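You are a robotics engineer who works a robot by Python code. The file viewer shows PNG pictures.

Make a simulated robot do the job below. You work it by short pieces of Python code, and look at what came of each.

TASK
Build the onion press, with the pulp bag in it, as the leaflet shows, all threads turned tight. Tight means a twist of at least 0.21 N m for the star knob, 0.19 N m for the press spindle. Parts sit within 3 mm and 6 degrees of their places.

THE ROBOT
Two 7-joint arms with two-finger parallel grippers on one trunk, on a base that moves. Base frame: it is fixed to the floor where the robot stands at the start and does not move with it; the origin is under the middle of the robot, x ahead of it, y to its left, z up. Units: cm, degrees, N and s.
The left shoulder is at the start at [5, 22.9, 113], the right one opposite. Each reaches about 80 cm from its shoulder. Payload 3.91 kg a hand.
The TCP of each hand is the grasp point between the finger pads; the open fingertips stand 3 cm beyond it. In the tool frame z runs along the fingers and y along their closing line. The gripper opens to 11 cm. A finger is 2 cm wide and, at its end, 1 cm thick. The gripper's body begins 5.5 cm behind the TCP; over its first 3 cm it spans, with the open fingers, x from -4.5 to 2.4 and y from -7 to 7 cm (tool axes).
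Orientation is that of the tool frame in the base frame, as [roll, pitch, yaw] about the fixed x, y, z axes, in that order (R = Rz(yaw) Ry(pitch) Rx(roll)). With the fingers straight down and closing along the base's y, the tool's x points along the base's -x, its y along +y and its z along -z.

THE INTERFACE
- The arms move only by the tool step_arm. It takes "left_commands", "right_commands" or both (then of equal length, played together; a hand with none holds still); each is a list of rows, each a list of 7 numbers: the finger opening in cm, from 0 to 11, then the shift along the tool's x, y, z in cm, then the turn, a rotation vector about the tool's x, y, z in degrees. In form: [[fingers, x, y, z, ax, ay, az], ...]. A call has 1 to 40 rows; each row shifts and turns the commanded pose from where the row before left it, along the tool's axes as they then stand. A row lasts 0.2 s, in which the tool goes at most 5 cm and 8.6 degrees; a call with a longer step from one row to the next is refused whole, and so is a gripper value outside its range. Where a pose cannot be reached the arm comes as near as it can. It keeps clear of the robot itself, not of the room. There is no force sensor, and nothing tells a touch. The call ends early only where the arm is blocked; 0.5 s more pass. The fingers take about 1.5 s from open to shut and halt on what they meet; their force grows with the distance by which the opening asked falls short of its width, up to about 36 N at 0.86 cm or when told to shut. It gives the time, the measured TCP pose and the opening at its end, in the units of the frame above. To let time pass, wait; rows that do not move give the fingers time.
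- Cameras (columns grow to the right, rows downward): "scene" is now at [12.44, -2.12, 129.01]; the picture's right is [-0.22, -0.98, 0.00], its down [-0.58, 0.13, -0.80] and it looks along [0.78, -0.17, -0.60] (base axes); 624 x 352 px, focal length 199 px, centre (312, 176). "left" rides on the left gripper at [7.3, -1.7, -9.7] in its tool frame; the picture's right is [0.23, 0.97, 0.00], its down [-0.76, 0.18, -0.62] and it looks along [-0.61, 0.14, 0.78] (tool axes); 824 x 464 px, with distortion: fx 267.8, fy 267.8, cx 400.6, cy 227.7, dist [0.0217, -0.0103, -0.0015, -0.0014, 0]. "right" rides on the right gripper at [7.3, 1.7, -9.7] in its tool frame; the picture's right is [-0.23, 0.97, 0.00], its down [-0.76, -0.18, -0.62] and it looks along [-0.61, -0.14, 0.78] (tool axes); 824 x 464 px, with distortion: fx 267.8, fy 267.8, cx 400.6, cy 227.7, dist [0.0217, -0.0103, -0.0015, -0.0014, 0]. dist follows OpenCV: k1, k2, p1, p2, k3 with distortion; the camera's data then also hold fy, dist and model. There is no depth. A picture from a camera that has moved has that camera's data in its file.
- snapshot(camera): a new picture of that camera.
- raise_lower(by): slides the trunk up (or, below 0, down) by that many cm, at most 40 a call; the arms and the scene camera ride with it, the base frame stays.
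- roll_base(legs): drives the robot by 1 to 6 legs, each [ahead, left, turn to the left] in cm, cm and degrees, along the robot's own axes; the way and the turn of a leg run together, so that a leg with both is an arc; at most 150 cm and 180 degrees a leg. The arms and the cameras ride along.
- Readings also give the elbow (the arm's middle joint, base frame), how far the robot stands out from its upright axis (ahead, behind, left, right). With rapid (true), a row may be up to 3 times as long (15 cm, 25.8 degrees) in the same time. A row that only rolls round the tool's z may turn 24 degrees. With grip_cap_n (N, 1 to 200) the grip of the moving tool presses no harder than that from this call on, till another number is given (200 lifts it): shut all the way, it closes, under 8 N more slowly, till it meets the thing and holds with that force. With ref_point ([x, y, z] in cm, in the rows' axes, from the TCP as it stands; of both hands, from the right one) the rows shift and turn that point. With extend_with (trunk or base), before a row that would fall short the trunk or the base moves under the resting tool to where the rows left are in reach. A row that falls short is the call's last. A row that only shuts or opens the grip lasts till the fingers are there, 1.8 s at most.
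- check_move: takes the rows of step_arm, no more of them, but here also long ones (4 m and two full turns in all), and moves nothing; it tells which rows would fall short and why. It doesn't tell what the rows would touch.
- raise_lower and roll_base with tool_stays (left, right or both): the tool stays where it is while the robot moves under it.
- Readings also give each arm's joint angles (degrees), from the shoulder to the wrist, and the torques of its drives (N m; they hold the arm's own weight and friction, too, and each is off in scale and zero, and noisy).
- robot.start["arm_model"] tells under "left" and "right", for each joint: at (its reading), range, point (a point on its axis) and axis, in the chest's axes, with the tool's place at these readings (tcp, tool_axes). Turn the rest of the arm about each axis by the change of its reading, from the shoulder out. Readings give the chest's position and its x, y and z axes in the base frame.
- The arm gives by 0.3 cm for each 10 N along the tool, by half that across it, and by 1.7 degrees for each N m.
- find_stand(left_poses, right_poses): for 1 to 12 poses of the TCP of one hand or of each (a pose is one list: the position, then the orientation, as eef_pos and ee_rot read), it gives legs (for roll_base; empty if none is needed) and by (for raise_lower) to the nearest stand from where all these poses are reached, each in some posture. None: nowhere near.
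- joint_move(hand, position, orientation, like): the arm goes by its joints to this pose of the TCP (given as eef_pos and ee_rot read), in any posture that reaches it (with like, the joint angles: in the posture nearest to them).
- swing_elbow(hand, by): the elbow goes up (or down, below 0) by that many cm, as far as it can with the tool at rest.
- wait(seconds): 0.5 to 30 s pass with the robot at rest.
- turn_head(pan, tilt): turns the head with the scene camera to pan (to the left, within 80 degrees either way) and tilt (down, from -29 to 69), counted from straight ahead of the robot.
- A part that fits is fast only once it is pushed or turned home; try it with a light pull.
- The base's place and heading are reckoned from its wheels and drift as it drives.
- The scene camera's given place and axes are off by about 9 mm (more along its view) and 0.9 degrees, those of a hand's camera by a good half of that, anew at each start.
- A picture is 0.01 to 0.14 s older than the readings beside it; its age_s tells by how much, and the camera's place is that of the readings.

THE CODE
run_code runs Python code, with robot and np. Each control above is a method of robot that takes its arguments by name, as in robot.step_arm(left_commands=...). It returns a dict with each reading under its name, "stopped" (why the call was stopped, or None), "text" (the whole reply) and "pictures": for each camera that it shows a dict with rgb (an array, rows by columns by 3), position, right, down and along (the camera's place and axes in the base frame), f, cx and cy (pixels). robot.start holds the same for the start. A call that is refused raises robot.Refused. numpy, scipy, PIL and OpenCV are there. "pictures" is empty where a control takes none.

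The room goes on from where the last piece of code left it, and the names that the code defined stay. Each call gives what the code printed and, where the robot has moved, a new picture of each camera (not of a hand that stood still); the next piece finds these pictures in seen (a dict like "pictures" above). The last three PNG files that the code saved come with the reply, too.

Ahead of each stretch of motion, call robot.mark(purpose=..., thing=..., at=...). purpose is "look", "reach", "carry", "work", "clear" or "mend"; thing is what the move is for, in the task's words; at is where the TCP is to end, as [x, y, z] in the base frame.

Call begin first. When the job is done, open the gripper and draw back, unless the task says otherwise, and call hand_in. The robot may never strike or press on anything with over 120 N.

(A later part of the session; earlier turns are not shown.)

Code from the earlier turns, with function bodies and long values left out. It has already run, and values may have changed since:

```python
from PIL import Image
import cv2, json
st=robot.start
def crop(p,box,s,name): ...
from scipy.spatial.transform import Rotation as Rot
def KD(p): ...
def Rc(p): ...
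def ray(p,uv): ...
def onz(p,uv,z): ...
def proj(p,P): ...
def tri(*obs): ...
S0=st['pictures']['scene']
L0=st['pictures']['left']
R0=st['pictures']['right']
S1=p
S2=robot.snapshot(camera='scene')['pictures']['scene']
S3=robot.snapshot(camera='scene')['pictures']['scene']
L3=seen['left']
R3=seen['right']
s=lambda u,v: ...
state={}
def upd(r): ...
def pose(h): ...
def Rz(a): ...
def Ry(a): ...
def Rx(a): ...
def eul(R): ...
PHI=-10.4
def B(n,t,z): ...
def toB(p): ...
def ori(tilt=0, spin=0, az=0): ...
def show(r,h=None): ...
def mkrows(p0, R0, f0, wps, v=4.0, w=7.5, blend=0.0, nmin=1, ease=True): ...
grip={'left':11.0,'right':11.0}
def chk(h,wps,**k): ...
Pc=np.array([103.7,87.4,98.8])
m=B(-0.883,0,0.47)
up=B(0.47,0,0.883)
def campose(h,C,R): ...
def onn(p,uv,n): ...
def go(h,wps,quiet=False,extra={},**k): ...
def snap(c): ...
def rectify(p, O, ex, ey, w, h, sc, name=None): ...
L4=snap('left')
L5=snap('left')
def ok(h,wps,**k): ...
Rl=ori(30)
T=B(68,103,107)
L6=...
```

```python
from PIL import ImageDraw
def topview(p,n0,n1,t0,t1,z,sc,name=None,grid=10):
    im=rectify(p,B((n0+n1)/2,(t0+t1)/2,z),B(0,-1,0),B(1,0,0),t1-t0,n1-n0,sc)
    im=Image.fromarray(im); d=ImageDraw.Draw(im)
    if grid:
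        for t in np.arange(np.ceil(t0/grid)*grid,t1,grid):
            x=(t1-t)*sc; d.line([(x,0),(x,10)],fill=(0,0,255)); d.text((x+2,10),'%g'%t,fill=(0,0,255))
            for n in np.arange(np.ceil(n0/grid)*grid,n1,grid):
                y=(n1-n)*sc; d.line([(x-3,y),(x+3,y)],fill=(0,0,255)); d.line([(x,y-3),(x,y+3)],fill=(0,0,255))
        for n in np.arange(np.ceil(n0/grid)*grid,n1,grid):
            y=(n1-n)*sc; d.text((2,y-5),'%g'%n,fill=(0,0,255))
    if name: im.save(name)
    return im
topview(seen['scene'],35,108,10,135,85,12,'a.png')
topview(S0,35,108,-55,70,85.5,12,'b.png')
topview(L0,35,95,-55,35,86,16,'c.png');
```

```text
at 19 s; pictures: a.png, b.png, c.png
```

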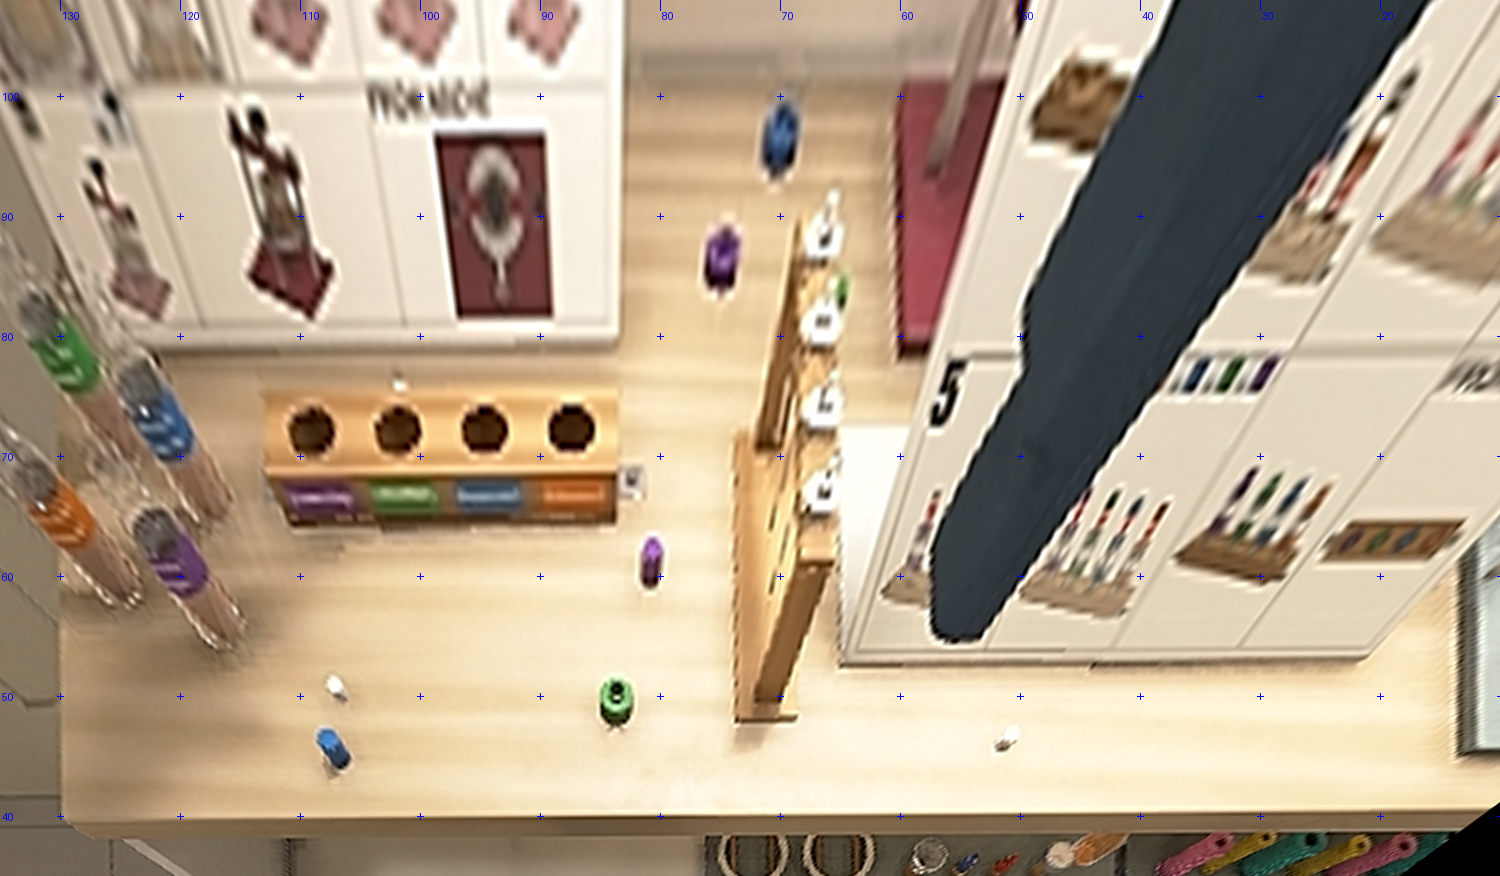

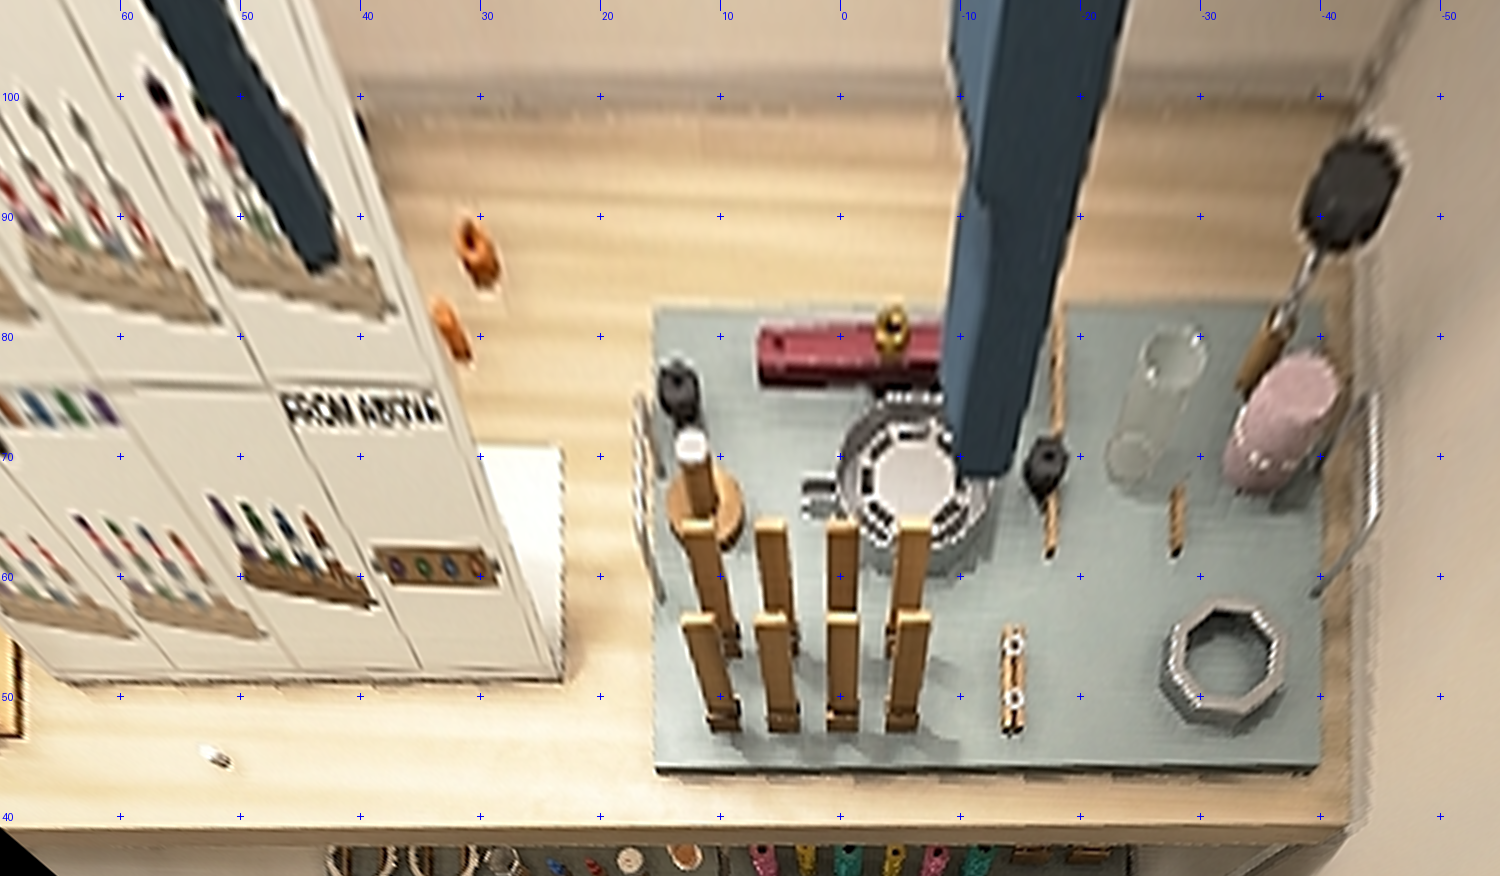

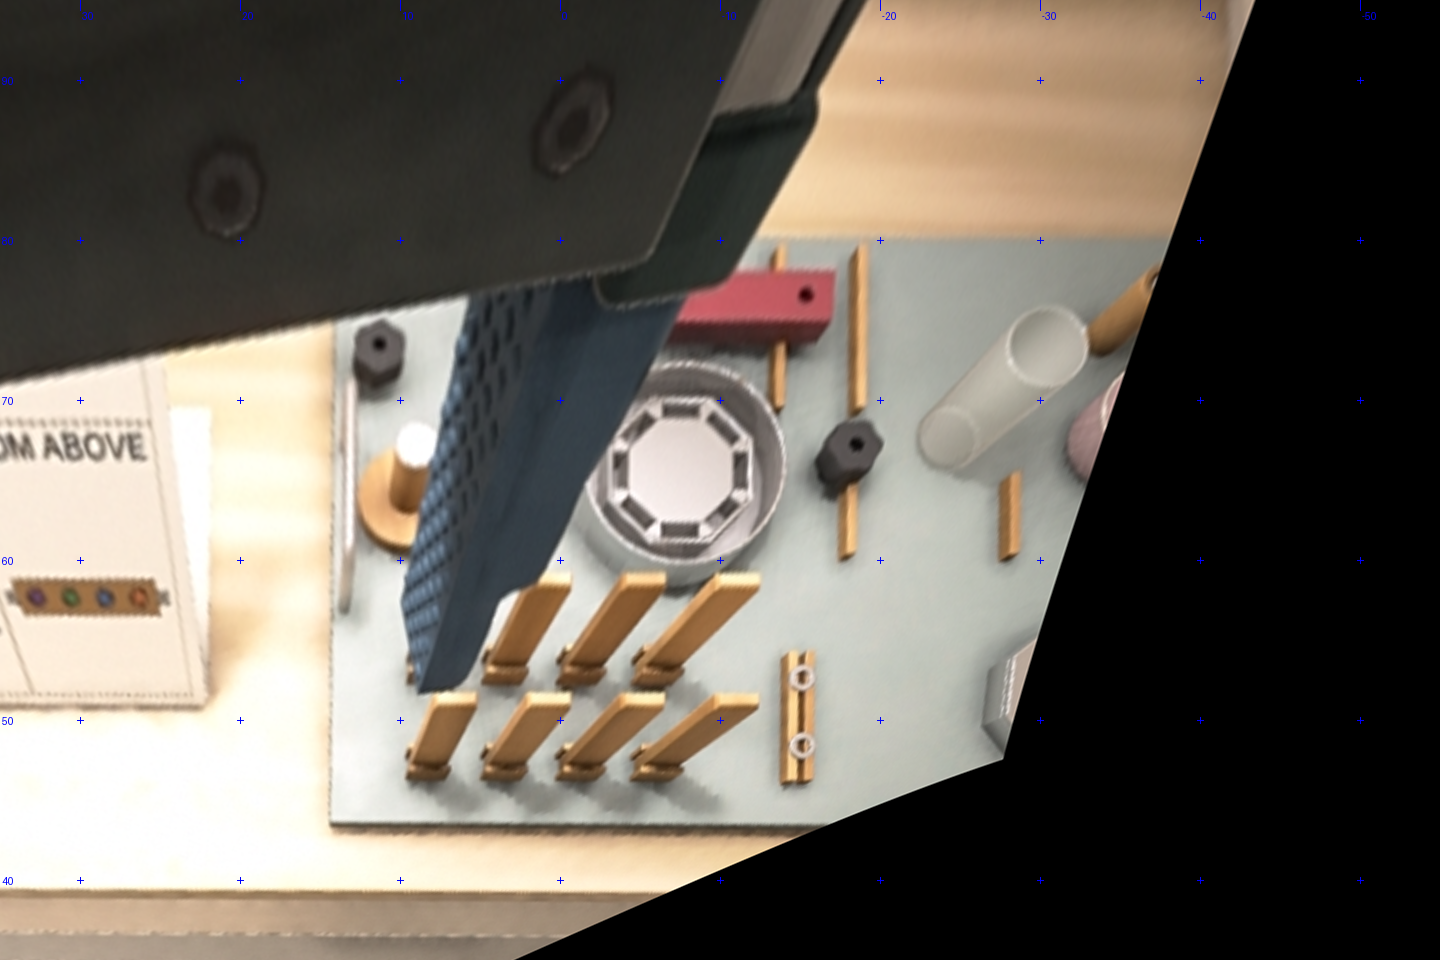

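```python
AM=st['arm_model']
def fk(h,q,pts=False):
    M=AM[h]; R=np.eye(3); p=np.zeros(3); out=[];axs=[]
    for i in range(7):
        a=np.array(M['axis'][i]);a=a/np.linalg.norm(a); c=np.array(M['point'][i])
        out.append(R@c+p);axs.append(R@a)
        Ri=Rot.from_rotvec(a*np.radians(q[i]-M['at'][i])).as_matrix()
        p=R@(c-Ri@c)+p; R=R@Ri
    T=R@np.array(M['tcp'])+p; TR=R@np.array(M['tool_axes']).T
    return (T,TR,np.array(out),np.array(axs)) if pts else (T,TR)
def chest(): return np.array(state['chest position']),np.array(state['chest axes']).T
from scipy.optimize import least_squares
def ik(h,p,R,q0,ch=None,wq=0.002):
    c,CR=ch if ch is not None else chest()
    pl=CR.T@(p-c);Rl=CR.T@R
    rg=np.array(AM[h]['range'],float);q0=np.clip(np.array(q0,float),rg[:,0]+.1,rg[:,1]-.1)
    def f(q):
        T,TR=fk(h,q)
        return np.concatenate([T-pl,Rot.from_matrix(TR@Rl.T).as_rotvec()*30,wq*(q-q0)])
    s=least_squares(f,q0,bounds=(rg[:,0],rg[:,1]))
    T,TR,P,A=fk(h,s.x,True)
    return s.x,float(np.linalg.norm(s.fun[:6])),toB(c+CR@P[3]),toB(c+CR@P[5])
for h in('left','right'):
    T,TR=fk(h,state[h+'_joint angles']);c,CR=chest();print(h,c+CR@T,state[h+'_eef_pos'])
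print(state['chest position'],state['trunk travel left (down, up)'],state['stands out'],state['robot x, y, heading'])
def stand(n,t,z,hd=0): return B(n,t,z),Rz(PHI+hd)
for h,t,q0 in(('left',57.5,[104,10,-100,30,-85,60,10]),('right',38.5,[104,10,-100,30,-85,60,10])):
  for tilt in(45,55):
    print(h,tilt,ik(h,B(91,t,106),ori(tilt,180),q0,stand(16,48,116)))
print(toB(onz(R0,(386,28),8)),toB(onz(R0,(386,28),20)),onz(R0,(386,28),8))
crop(R0,(330,0,450,60),8,'a.png')
crop(L6,(0,0,220,160),6,'b.png')
```

```text
left [ 85.46  89.19 106.89] [85.45, 89.09, 106.81]
right [ 34.97  65.61 122.1 ] [35.03, 65.55, 122.01]
[12.72, 83.96, 112.73] [-34.7, 15.6] [73.0, 29.5, 37.4, 47.5] [12.73, 83.88, -10.1]
left 45 (array([ 100.2 ,    6.7 , -108.42,   42.89, -101.14,   50.59,   46.  ]), 0.001388454203330991, array([ 51.63,  72.64, 120.87]), array([ 77.58,  57.5 , 119.45]))
left 55 (array([  97.8 ,   12.05, -104.88,   54.44, -122.68,   47.18,   61.97]), 0.001997648453115428, array([ 51.51,  75.48, 119.66]), array([ 75.45,  57.5 , 116.91]))
right 45 (array([ 100.19,    6.73, -108.43,   42.94, -101.18,   50.58,   46.04]), 0.0013904400874828519, array([ 51.63,  23.35, 120.87]), array([ 77.57,  38.5 , 119.44]))
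right 55 (array([  97.78,   12.08, -104.87,   54.48, -122.73,   47.18,   61.99]), 0.001998128645499311, array([ 51.51,  20.5 , 119.65]), array([ 75.44,  38.5 , 116.9 ]))
[ 24.31 -14.61   8.  ] [ 23.89 -14.08  20.  ] [ 21.27 -18.76   8.  ]
at 19 s; pictures: a.png, b.png
```

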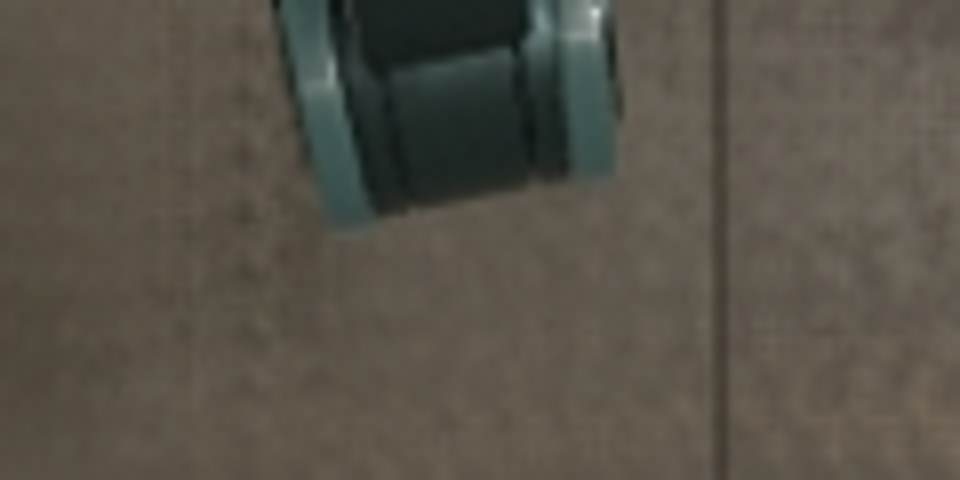

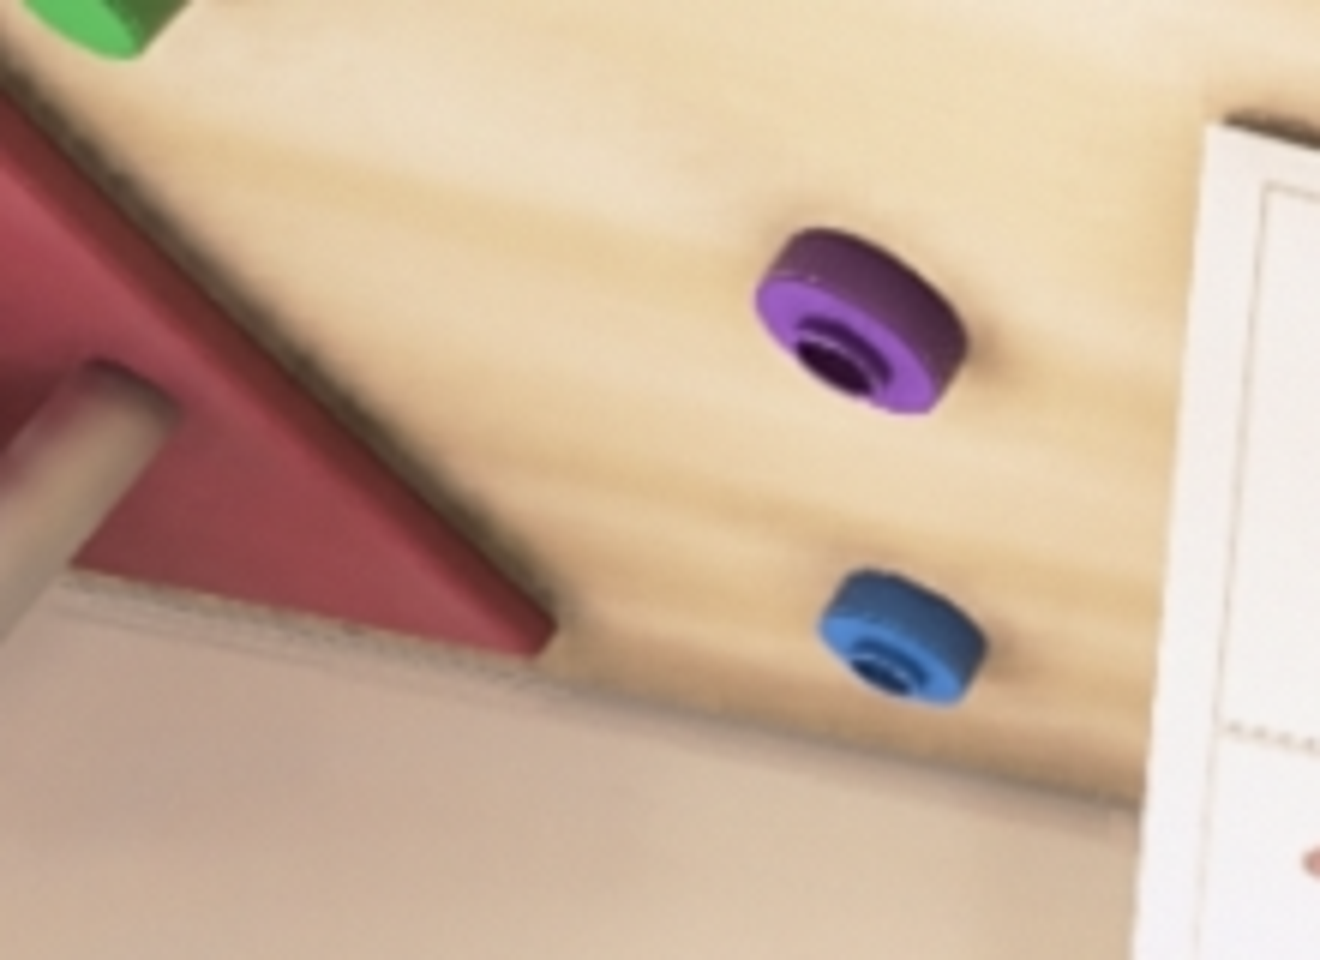

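```python
wp=[(B(58,100,116),ori(38,90),11),(B(50,96,123),ori(48,180),11)]
if ok('left',wp,blend=2):
    robot.mark(purpose="reach",thing="press frame",at=list(B(63,59,123)))
    r=go('left',wp,blend=2)
    r=upd(robot.roll_base(legs=[[12,-36.5,-0.3]]))
    show(r);print(r['robot x, y, heading'],toB(r['chest position']),r['stands out'])
```

```text
t 24.2 stopped None
left pos [66.58, 85.53, 123.16] B [ 50.05  96.14 123.16] rot [179.8, -48.0, -10.5] gap 11.02 q [132.9, 31.9, -100.6, 99.2, -96.3, 77.2, 68.1] tau [12.86, -1.05, 6.25, -2.89, -0.53, -0.15, -0.06] elbowB [ 22.24 122.58 130.84]
t 28.0 stopped None
left pos [71.74, 47.27, 123.25] B [ 62.03  59.44 123.25] rot [179.9, -48.0, -11.0] gap 11.02 q [132.9, 31.9, -100.6, 99.2, -96.3, 77.2, 67.9] tau [11.95, -0.43, 6.12, -2.39, -0.64, -0.33, -0.11] elbowB [ 34.47  86.02 131.09]
right pos [39.86, 27.47, 122.13] B [ 34.25  34.21 122.13] rot [-180.0, 0.0, 169.6] gap 11.02 q [121.6, 38.0, -62.8, 115.5, -42.5, 115.6, -84.6] tau [7.77, -1.49, 2.78, -3.52, -0.02, -0.01, -0.01] elbowB [ 35.64   7.69 126.91]
[17.91, 45.7, -10.4] [  9.04  48.33 112.57] [55.7, 29.5, 44.1, 47.4]
at 28 s; pictures: scene, right, left
```

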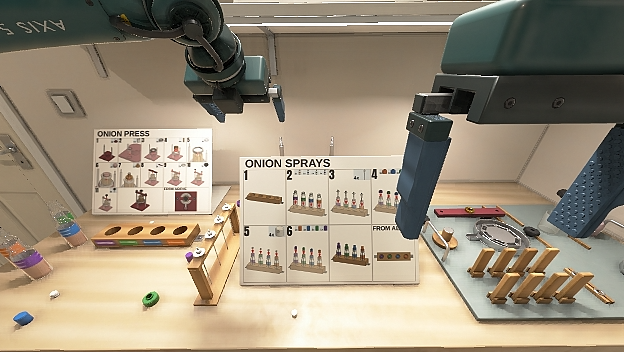

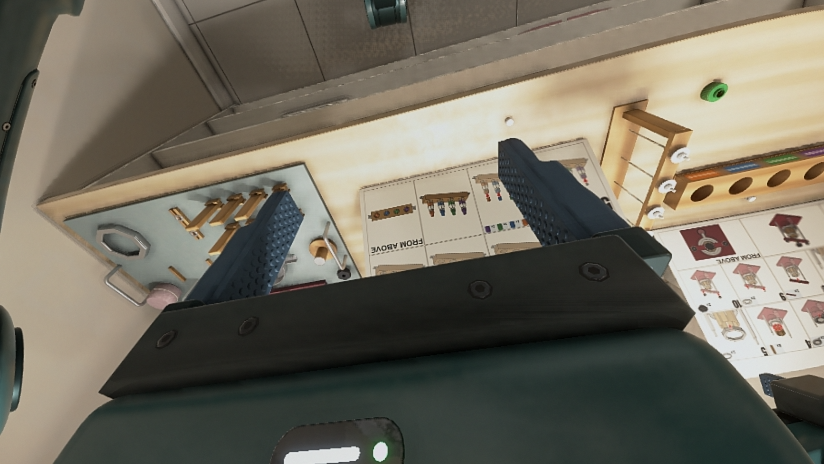

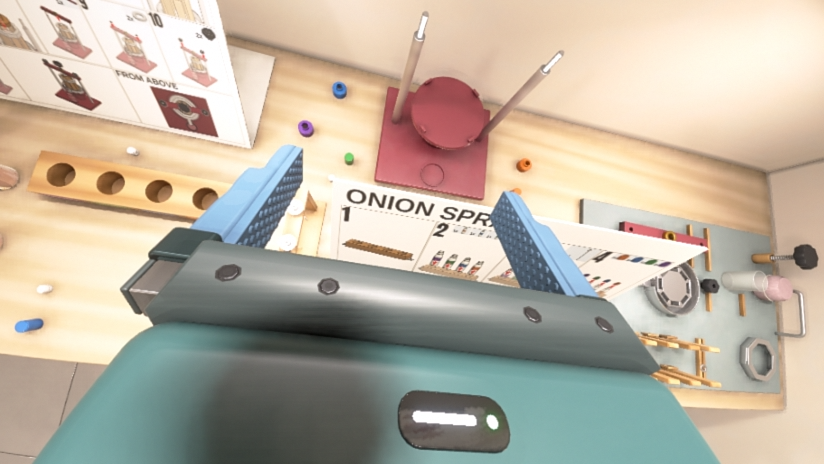

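```python
S7,L7,R7=seen['scene'],seen['left'],seen['right']
def gcrop(p,box,sc,name=None,step=10):
    im=Image.fromarray(p['rgb']).crop(box); im=im.resize((int(im.width*sc),int(im.height*sc)),Image.BICUBIC)
    d=ImageDraw.Draw(im)
    for u in range(int(np.ceil(box[0]/step)*step),box[2],step):
        x=(u-box[0]+.5)*sc; d.line([(x,0),(x,8)],fill=(0,0,255)); d.text((x+2,8),str(u),fill=(0,0,255))
    for v in range(int(np.ceil(box[1]/step)*step),box[3],step):
        y=(v-box[1]+.5)*sc; d.line([(0,y),(8,y)],fill=(0,0,255)); d.text((10,y-5),str(v),fill=(0,0,255))
    if name: im.save(name)
    return im
gcrop(L7,(330,0,590,220),6,'a.png')
topview(L7,65,105,20,85,86.2,22,'b.png',5)
topview(R7,35,65,5,80,85,20,'c.png',5)
tb=lambda *o:(lambda x:(toB(x[0]),x[1]))(tri(*o))
print('postL',tb((L7,(426,12.5)),(S7,(281.5,135.5))),'postR',tb((L7,(562,52)),(S7,(331.5,136))))
print('nozzle',tb((S7,(294.5,313)),(R7,(510,120.5))))
print('green',tb((S7,(150.5,298)),(R7,(714.5,91))))
```

```text
postL (array([ 86.8 ,  58.37, 111.07]), [0.18, 0.18]) postR (array([ 87.37,  41.86, 110.7 ]), [0.06, 0.06])
nozzle (array([46.91, 52.08, 81.64]), [0.54, 0.54])
green (array([50.24, 86.82, 81.27]), [0.77, 0.77])
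at 28 s; pictures: a.png, b.png, c.png
```

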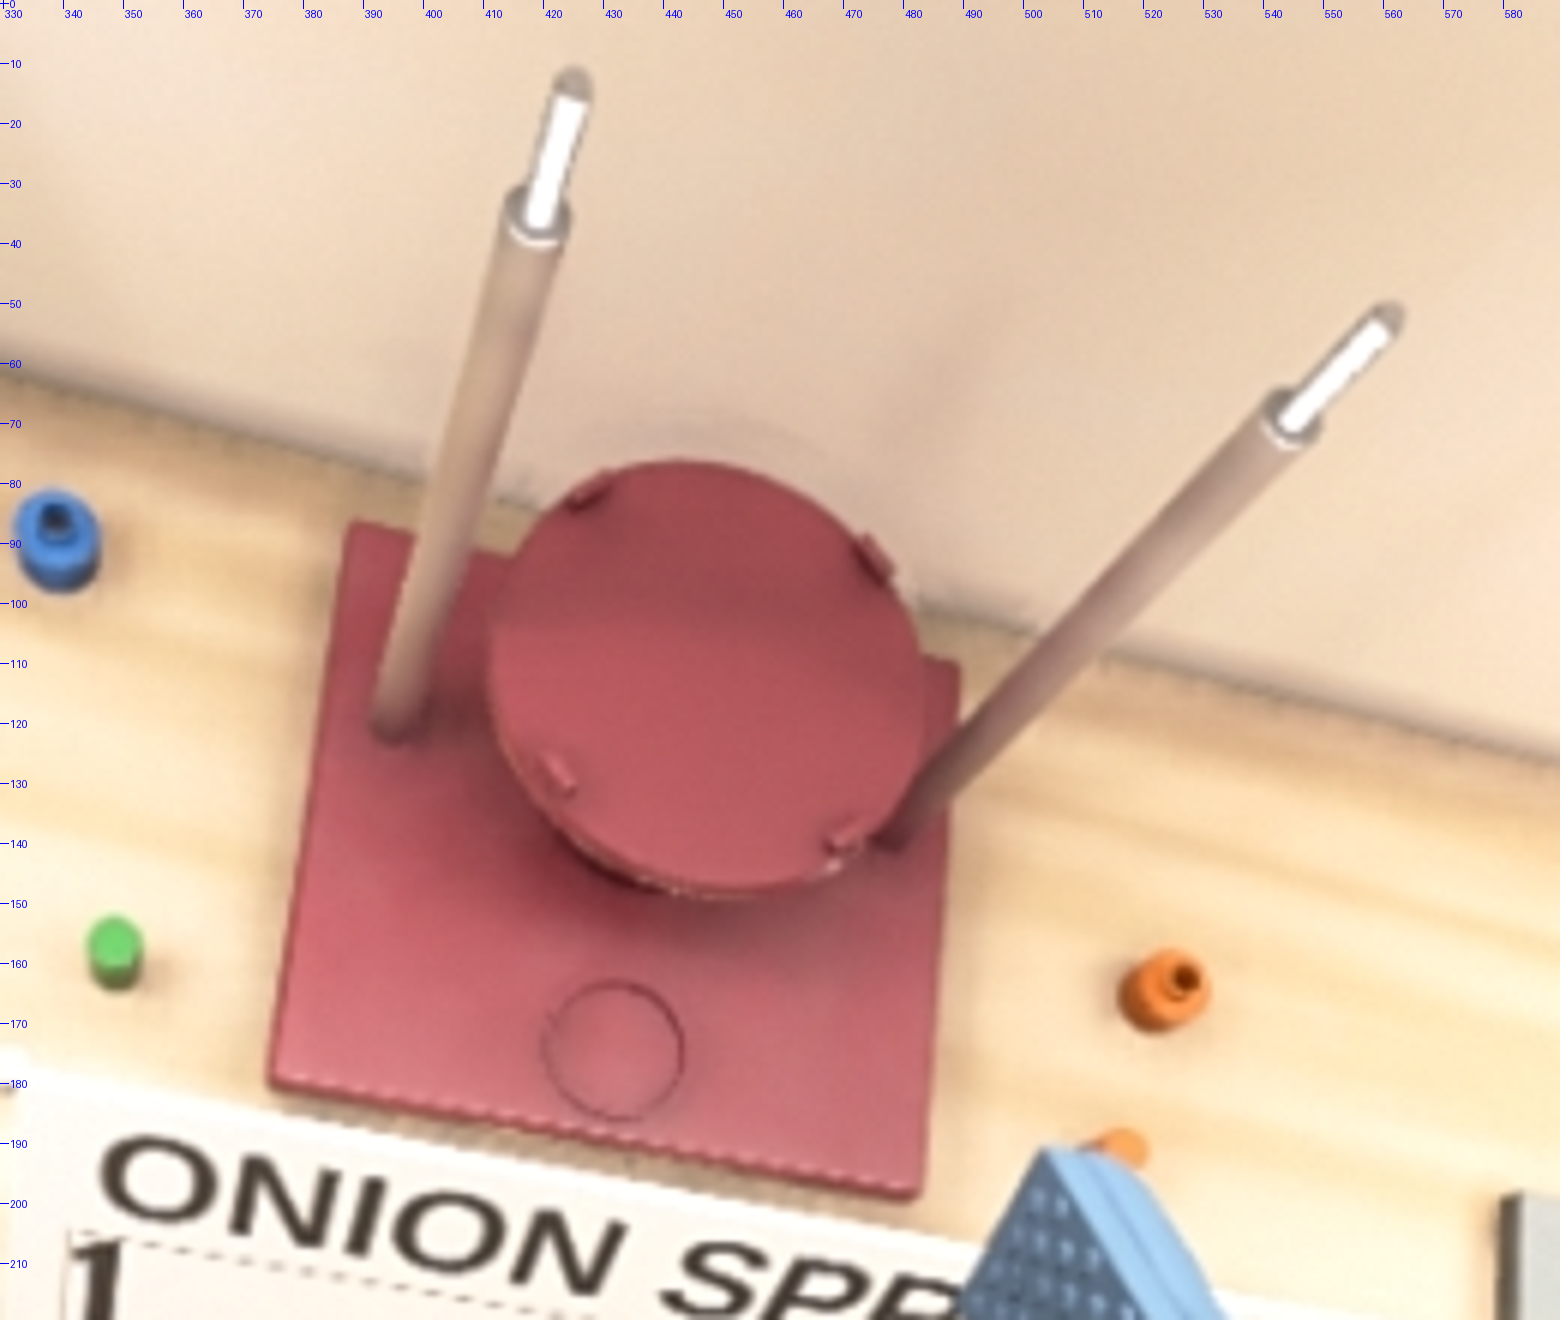

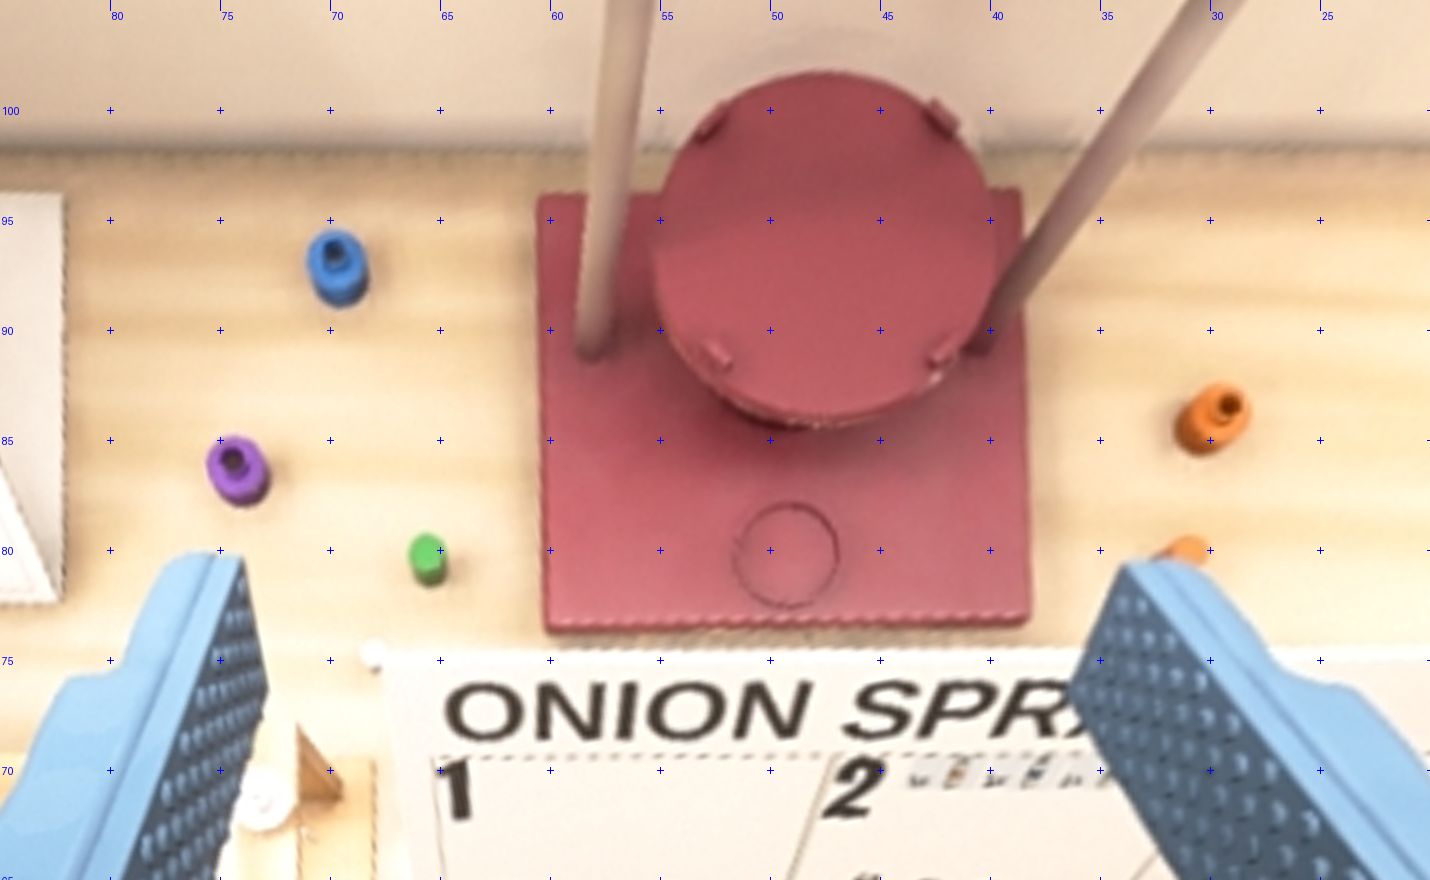

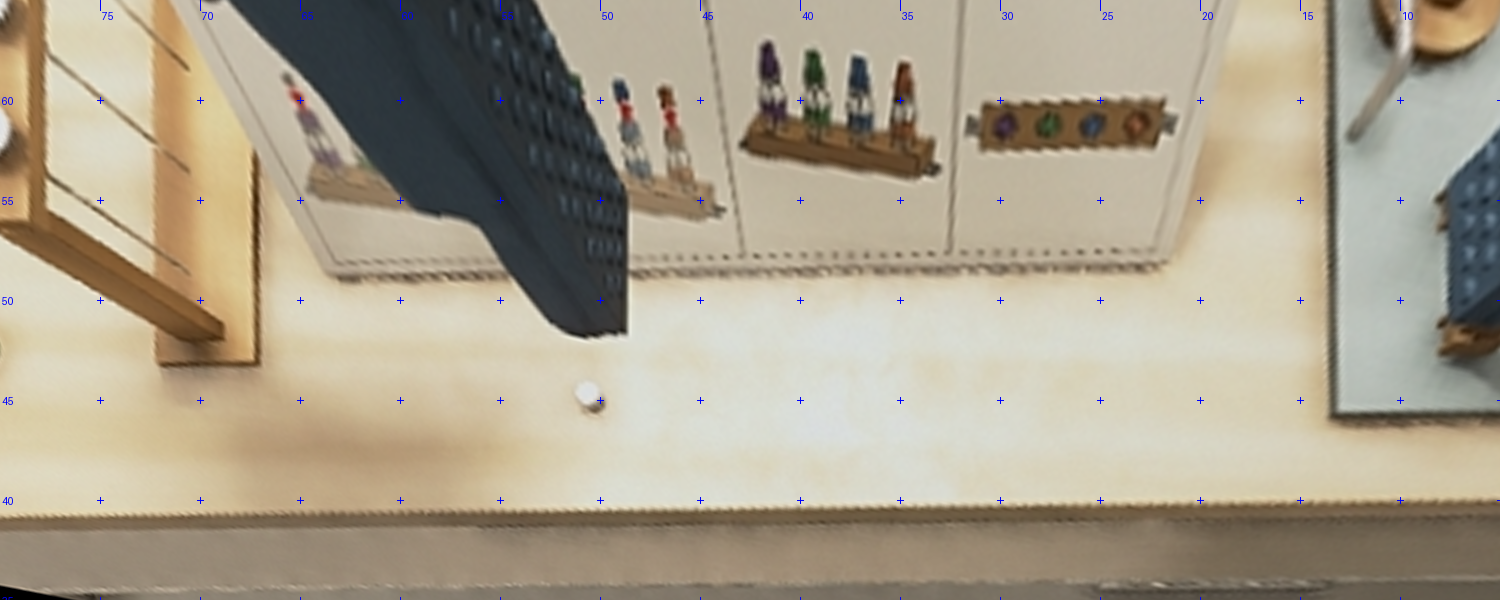

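```python
from scipy.sparse import lil_matrix
PICS={}
def reg(name,p,cam,stand):
    q=dict(p);q['cam']=cam;q['stand']=stand;q['name']=name;PICS[name]=q;return q
for nm,p_,c,k in[('S0',S0,'scene',0),('S1',S1,'scene',0),('S2',S2,'scene',0),('L0',L0,'left',0),('R0',R0,'right',0),('S3',S3,'scene',1),('L3',L3,'left',1),('R3',R3,'right',1),('L4',L4,'left',1),('L5',L5,'left',1),('L6',L6,'left',1),('S7',S7,'scene',2),('L7',L7,'left',2),('R7',R7,'right',2)]: reg(nm,p_,c,k)
CAL={c:np.zeros(6) for c in('scene','left','right')}
STD={}
def cor(p,cal=None,std=None):
    # corrected camera; std: (dx,dy,dth) of the stand, about the camera's place
    if isinstance(p,str): p=PICS[p]
    c=CAL[p['cam']] if cal is None else cal
    R=Rc(p); pos=np.array(p['position'])+R@c[:3]; R=R@Rot.from_rotvec(np.radians(c[3:6])).as_matrix()
    if std is not None:
        o=np.array(STO[p['stand']]); Q=Rz(std[2]); pos=o+Q@(pos-o)+np.array([std[0],std[1],0]); R=Q@R
    q=dict(p);q['position']=pos;q['right'],q['down'],q['along']=R.T;return q
STO={0:[0,0,0],1:[12.7,83.9,0],2:[17.9,45.7,0]}
def projf(p,P):
    c=(np.atleast_2d(P)-p['position'])@np.array([p['right'],p['down'],p['along']]).T; K,D=KD(p)
    x=c[:,0]/c[:,2];y=c[:,1]/c[:,2];r2=x*x+y*y;k=1+D[0]*r2+D[1]*r2*r2
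    return np.stack([K[0,0]*(x*k+2*D[2]*x*y+D[3]*(r2+2*x*x))+K[0,2],K[1,1]*(y*k+D[2]*(r2+2*y*y)+2*D[3]*x*y)+K[1,2]],1)
def gray(im): return cv2.cvtColor(im,cv2.COLOR_RGB2GRAY).astype('f4')
def plane_tracks(names,O,ex,ey,w,h,sc,half=1.6,search=2.5,thr=0.88,nmax=120,blur=1.2,usestd=True):
    cs={n:cor(n,std=STD.get(PICS[n]['stand']) if usestd else None) for n in names}
    ims={n:rectify(cs[n],O,ex,ey,w,h,sc) for n in names}
    g={n:cv2.GaussianBlur(gray(ims[n]),(0,0),blur) for n in names}
    val={n:cv2.erode((ims[n].max(2)>0).astype('u1'),np.ones((7,7),'u1')) for n in names}
    H,W=g[names[0]].shape; hs=int(half*sc); ss=int(search*sc); tracks=[]; used=[]
    to3=lambda x,y:O+(x-W/2)/sc*ex+(H/2-y)/sc*ey
    for ref in names:
        mk=cv2.erode(val[ref],np.ones((2*hs+1,2*hs+1),'u1')); mk[:hs+1]=0;mk[-hs-1:]=0;mk[:,:hs+1]=0;mk[:,-hs-1:]=0
        cs_=cv2.goodFeaturesToTrack(g[ref],nmax,0.04,hs*1.2,mask=mk,blockSize=hs|1)
        if cs_ is None: continue
        for x,y in cs_[:,0].astype(int):
            if any(abs(x-a)<hs and abs(y-b)<hs for a,b in used): continue
            T=g[ref][y-hs:y+hs+1,x-hs:x+hs+1]; obs={ref:projf(cs[ref],to3(x,y))[0]}
            for n in names:
                if n==ref: continue
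                x0,y0=max(0,x-hs-ss),max(0,y-hs-ss); Wn=g[n][y0:y+hs+ss+1,x0:x+hs+ss+1]
                m_=cv2.matchTemplate(Wn,T,cv2.TM_CCOEFF_NORMED); j,i=np.unravel_index(m_.argmax(),m_.shape)
                if m_[j,i]<thr or i in(0,m_.shape[1]-1) or j in(0,m_.shape[0]-1): continue
                if not val[n][y0+j:y0+j+2*hs+1,x0+i:x0+i+2*hs+1].all(): continue
                dx=0.5*(m_[j,i-1]-m_[j,i+1])/(m_[j,i-1]-2*m_[j,i]+m_[j,i+1]);dy=0.5*(m_[j-1,i]-m_[j+1,i])/(m_[j-1,i]-2*m_[j,i]+m_[j+1,i])
                obs[n]=projf(cs[n],to3(x0+i+hs+dx,y0+j+hs+dy))[0]
            if len(obs)>=2: tracks.append((to3(x,y),obs)); used.append((x,y))
    return tracks
Ps=B(58.6,43,98.5)
tr1=plane_tracks(['L5','L4','L6','L7','R7','S7','S3'],Pc,B(0,-1,0),up,42,29,12,blur=1.8,search=2.5)
tr2=plane_tracks(['S7','L3','R7','L0','R0','S0','S1','S2','S3','R3'],Ps,B(0,-1,0),up,41,29,12,half=2,blur=2.0,search=2.2,thr=0.9)
print(len(tr1),len(tr2))
from collections import Counter
print(Counter(n for _,o in tr1 for n in o),Counter(n for _,o in tr2 for n in o))
```

```text
123 48
Counter({'S7': 97, 'S3': 81, 'L5': 79, 'L4': 61, 'L6': 61, 'R7': 60, 'L7': 40}) Counter({'S7': 36, 'S0': 30, 'S1': 30, 'S2': 29, 'S3': 25, 'R0': 19, 'R7': 15, 'R3': 12, 'L3': 12, 'L0': 9})
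at 28 s; pictures: none, as the robot has not moved
```

```python
def ba(tracks,fixstand=0,iters=12,cams=('scene','left','right'),sig=0.5,verbose=True,prior=None,picsig=(0.04,0.06)):
    names=sorted({n for _,o in tracks for n in o}); stands=sorted({PICS[n]['stand'] for n in names}-{fixstand})
    ci={c:6*i for i,c in enumerate(cams)}; si={s_:6*len(cams)+3*i for i,s_ in enumerate(stands)}
    n0=6*len(cams)+3*len(stands); pi={n:n0+6*i for i,n in enumerate(names)}; NP=n0+6*len(names)
    x=np.zeros(NP); sg=np.ones(NP); x0=np.zeros(NP)
    for c in cams:
        x[ci[c]:ci[c]+6]=CAL[c]; sg[ci[c]:ci[c]+6]=[.55,.55,.8,.55,.55,.55] if c=='scene' else [.3,.3,.45,.3,.3,.3]
    for s_ in stands: x[si[s_]:si[s_]+3]=STD.get(s_,np.zeros(3)); sg[si[s_]:si[s_]+3]=[2,2,2]
    for n in names: sg[pi[n]:pi[n]+6]=[picsig[0]]*3+[picsig[1]]*3
    X=np.array([t[0] for t in tracks],float)
    ob={n:(np.array([i for i,t in enumerate(tracks) if n in t[1]]),np.array([t[1][n] for t in tracks if n in t[1]],float)) for n in names}
    def cam(n,x):
        p=PICS[n]; cal=(x[ci[p['cam']]:ci[p['cam']]+6] if p['cam'] in ci else CAL[p['cam']])+x[pi[n]:pi[n]+6]
        return cor(p,cal,x[si[p['stand']]:si[p['stand']]+3] if p['stand'] in si else None)
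    for it in range(iters):
        U=np.diag(1/sg**2); gu=-(x-x0)/sg**2; V=np.tile(np.eye(3)*1e-3,(len(X),1,1)); gv=np.zeros((len(X),3)); W=np.zeros((len(X),NP,3)); res={}
        for n in names:
            idx,uv=ob[n]; p=PICS[n]; c0=cam(n,x); e=uv-projf(c0,X[idx]); res[n]=e
            cols=list(range(pi[n],pi[n]+6))+(list(range(si[p['stand']],si[p['stand']]+3)) if p['stand'] in si else [])
            J=[]
            for k in cols:
                y=x.copy();y[k]+=1e-3;J.append((projf(cam(n,y),X[idx])-(uv-e))/1e-3)
            if p['cam'] in ci: cols+=list(range(ci[p['cam']],ci[p['cam']]+6)); J+=J[:6]
            J=np.stack(J,2); JX=np.stack([(projf(c0,X[idx]+1e-3*np.eye(3)[k])-(uv-e))/1e-3 for k in range(3)],2)
            cs=max(sig,8*0.5**it); w=1/(1+(e**2).sum(1)/cs**2)/sig**2
            U[np.ix_(cols,cols)]+=np.einsum('i,iak,ial->kl',w,J,J); gu[cols]+=np.einsum('i,iak,ia->k',w,J,e)
            V[idx]+=np.einsum('i,iak,ial->ikl',w,JX,JX); gv[idx]+=np.einsum('i,iak,ia->ik',w,JX,e)
            W[np.ix_(idx,cols)]+=np.einsum('i,iak,ial->ikl',w,J,JX)
        Vi=np.linalg.inv(V); WV=W@Vi
        Sm=U-np.tensordot(WV,W,axes=([0,2],[0,2])); dx=np.linalg.solve(Sm,gu-np.einsum('ikl,il->k',WV,gv))
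        X+=np.einsum('ikl,il->ik',Vi,gv-np.einsum('ikl,k->il',W,dx)); x+=dx
    sd=np.sqrt(np.diag(np.linalg.inv(Sm)))
    out={'cal':{c:x[ci[c]:ci[c]+6] for c in cams},'std':{s_:x[si[s_]:si[s_]+3] for s_ in stands},'X':X,'res':res,'pic':{n:x[pi[n]:pi[n]+6] for n in names}}
    if verbose:
        for c in cams: print(c,out['cal'][c],'sd',sd[ci[c]:ci[c]+6])
        for s_ in stands: print('stand',s_,out['std'][s_],sd[si[s_]:si[s_]+3])
        print({n:(len(e),round(float(np.median(np.linalg.norm(e,axis=1))),2)) for n,e in res.items()})
    return out
def man(**o):
    return (tri(*[(PICS[n],uv) for n,uv in o.items()])[0],{n:np.array(uv,float) for n,uv in o.items()})
mt=[man(S0=(102.5,243),L0=(536,201),R0=(721,162),S7=(294.5,313),R7=(510,120.5),L3=(47,59),R3=(332,217)),
man(S3=s(794,634),L3=(293,137),R3=(482,202),L0=(640,262),S7=(150.5,298),R7=(714.5,91)),
man(S3=s(571,664),L3=(440,149),R3=(609,160),L0=(720,279),S7=(23,318),L7=(29,325)),
man(S3=s(315,717),L3=(581,151),R3=(759,101),L0=(786,288)),
man(L7=(425,12.5),S7=(281.5,135.5),S3=s(947,322)),man(L7=(561,52),S7=(331.5,136))]
tr3=plane_tracks(['L0','R0','S0','S7','R7','L7','S1','R3'],B(60,-13,86),B(0,-1,0),B(1,0,0),60,44,12,half=1.8,blur=1.8,search=2.2,thr=0.88)
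print(len(tr3),Counter(n for _,o in tr3 for n in o))
o=ba(tr1+tr2+tr3+mt,fixstand=2)
print([toB(x) for x in o['X'][-6:]])
```

```text
74 Counter({'R0': 35, 'R7': 35, 'L0': 31, 'S0': 30, 'S7': 21, 'R3': 19, 'S1': 17, 'L7': 12})
scene [ 1.23  0.07  0.7  -0.37 -0.1   0.48] sd [0.08 0.13 0.07 0.08 0.07 0.06]
left [-0.3   0.16 -0.51 -0.14  0.32  0.11] sd [0.06 0.11 0.09 0.11 0.06 0.07]
right [0.38 0.18 0.15 0.09 0.37 0.66] sd [0.09 0.13 0.09 0.11 0.07 0.07]
stand 0 [ 0.48 -0.25  0.43] [0.09 0.14 0.07]
stand 1 [-0.16  0.09  0.17] [0.08 0.14 0.06]
{'L0': (44, 0.12), 'L3': (16, 0.11), 'L4': (61, 0.05), 'L5': (79, 0.06), 'L6': (61, 0.08), 'L7': (55, 0.09), 'R0': (55, 0.17), 'R3': (35, 0.27), 'R7': (112, 0.1), 'S0': (61, 0.11), 'S1': (47, 0.07), 'S2': (29, 0.06), 'S3': (110, 0.08), 'S7': (159, 0.07)}
[array([45.47, 51.21, 85.19]), array([48.44, 82.88, 85.75]), array([ 44.64, 105.82,  85.87]), array([ 40.  , 129.07,  84.65]), array([ 89.4 ,  58.09, 108.99]), array([ 89.04,  40.6 , 109.42])]
at 28 s; pictures: none, as the robot has not moved
```

```python
CAL.update(o['cal']);STD.update(o['std'])
TR=tr1+tr2+tr3+mt
XB=np.array([toB(x) for x in o['X']])
def fitplane(P):
    c=np.median(P,0)
    for k in range(5):
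        nrm=np.linalg.svd(P-P.mean(0))[2][2]; d=(P-P.mean(0))@nrm; P=P[np.abs(d)<max(2.5*np.median(np.abs(d))*1.5,0.05)]
    return P.mean(0),nrm,np.std(d)
print('press leaflet',fitplane(XB[:len(tr1)]));print('spray',fitplane(XB[len(tr1):len(tr1)+len(tr2)]))
print(np.sort(XB[len(tr1)+len(tr2):-6,2]))
C=lambda n:cor(n,std=STD.get(PICS[n]['stand']))
topview(C('R7'),35,65,5,80,84.7,20,'a.png',5)
topview(C('S7'),35,65,5,80,84.7,20,'b.png',5)
topview(C('L7'),65,105,20,85,85.9,22,'c.png',5);
```

```text
press leaflet (array([ 86.07, 101.92,  99.63]), array([-0.87,  0.  ,  0.5 ]), np.float64(0.027989666851560107))
spray (array([58.22, 42.93, 96.37]), array([-0.87, -0.  ,  0.5 ]), np.float64(0.022469751512904448))
[76.03 82.3  83.44 83.68 83.76 84.   84.16 84.7  84.76 84.82 84.97 85.08 85.09 85.13 85.19 85.28 85.47 85.55 85.6  85.66 85.93 85.97 85.98 86.
 86.   86.01 86.01 86.02 86.03 86.1  86.2  86.21 86.23 86.24 86.31 86.36 86.38 86.41 86.41 86.45 86.49 86.49 86.63 86.64 86.69 86.79 86.79 86.8
 86.84 86.87 87.11 87.13 87.31 87.34 87.42 87.43 87.45 87.49 87.53 87.53 87.54 87.55 87.64 87.75 87.8  87.95 88.   88.23 88.78 88.91 89.02 89.63
 89.7  90.29]
at 28 s; pictures: a.png, b.png, c.png
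```

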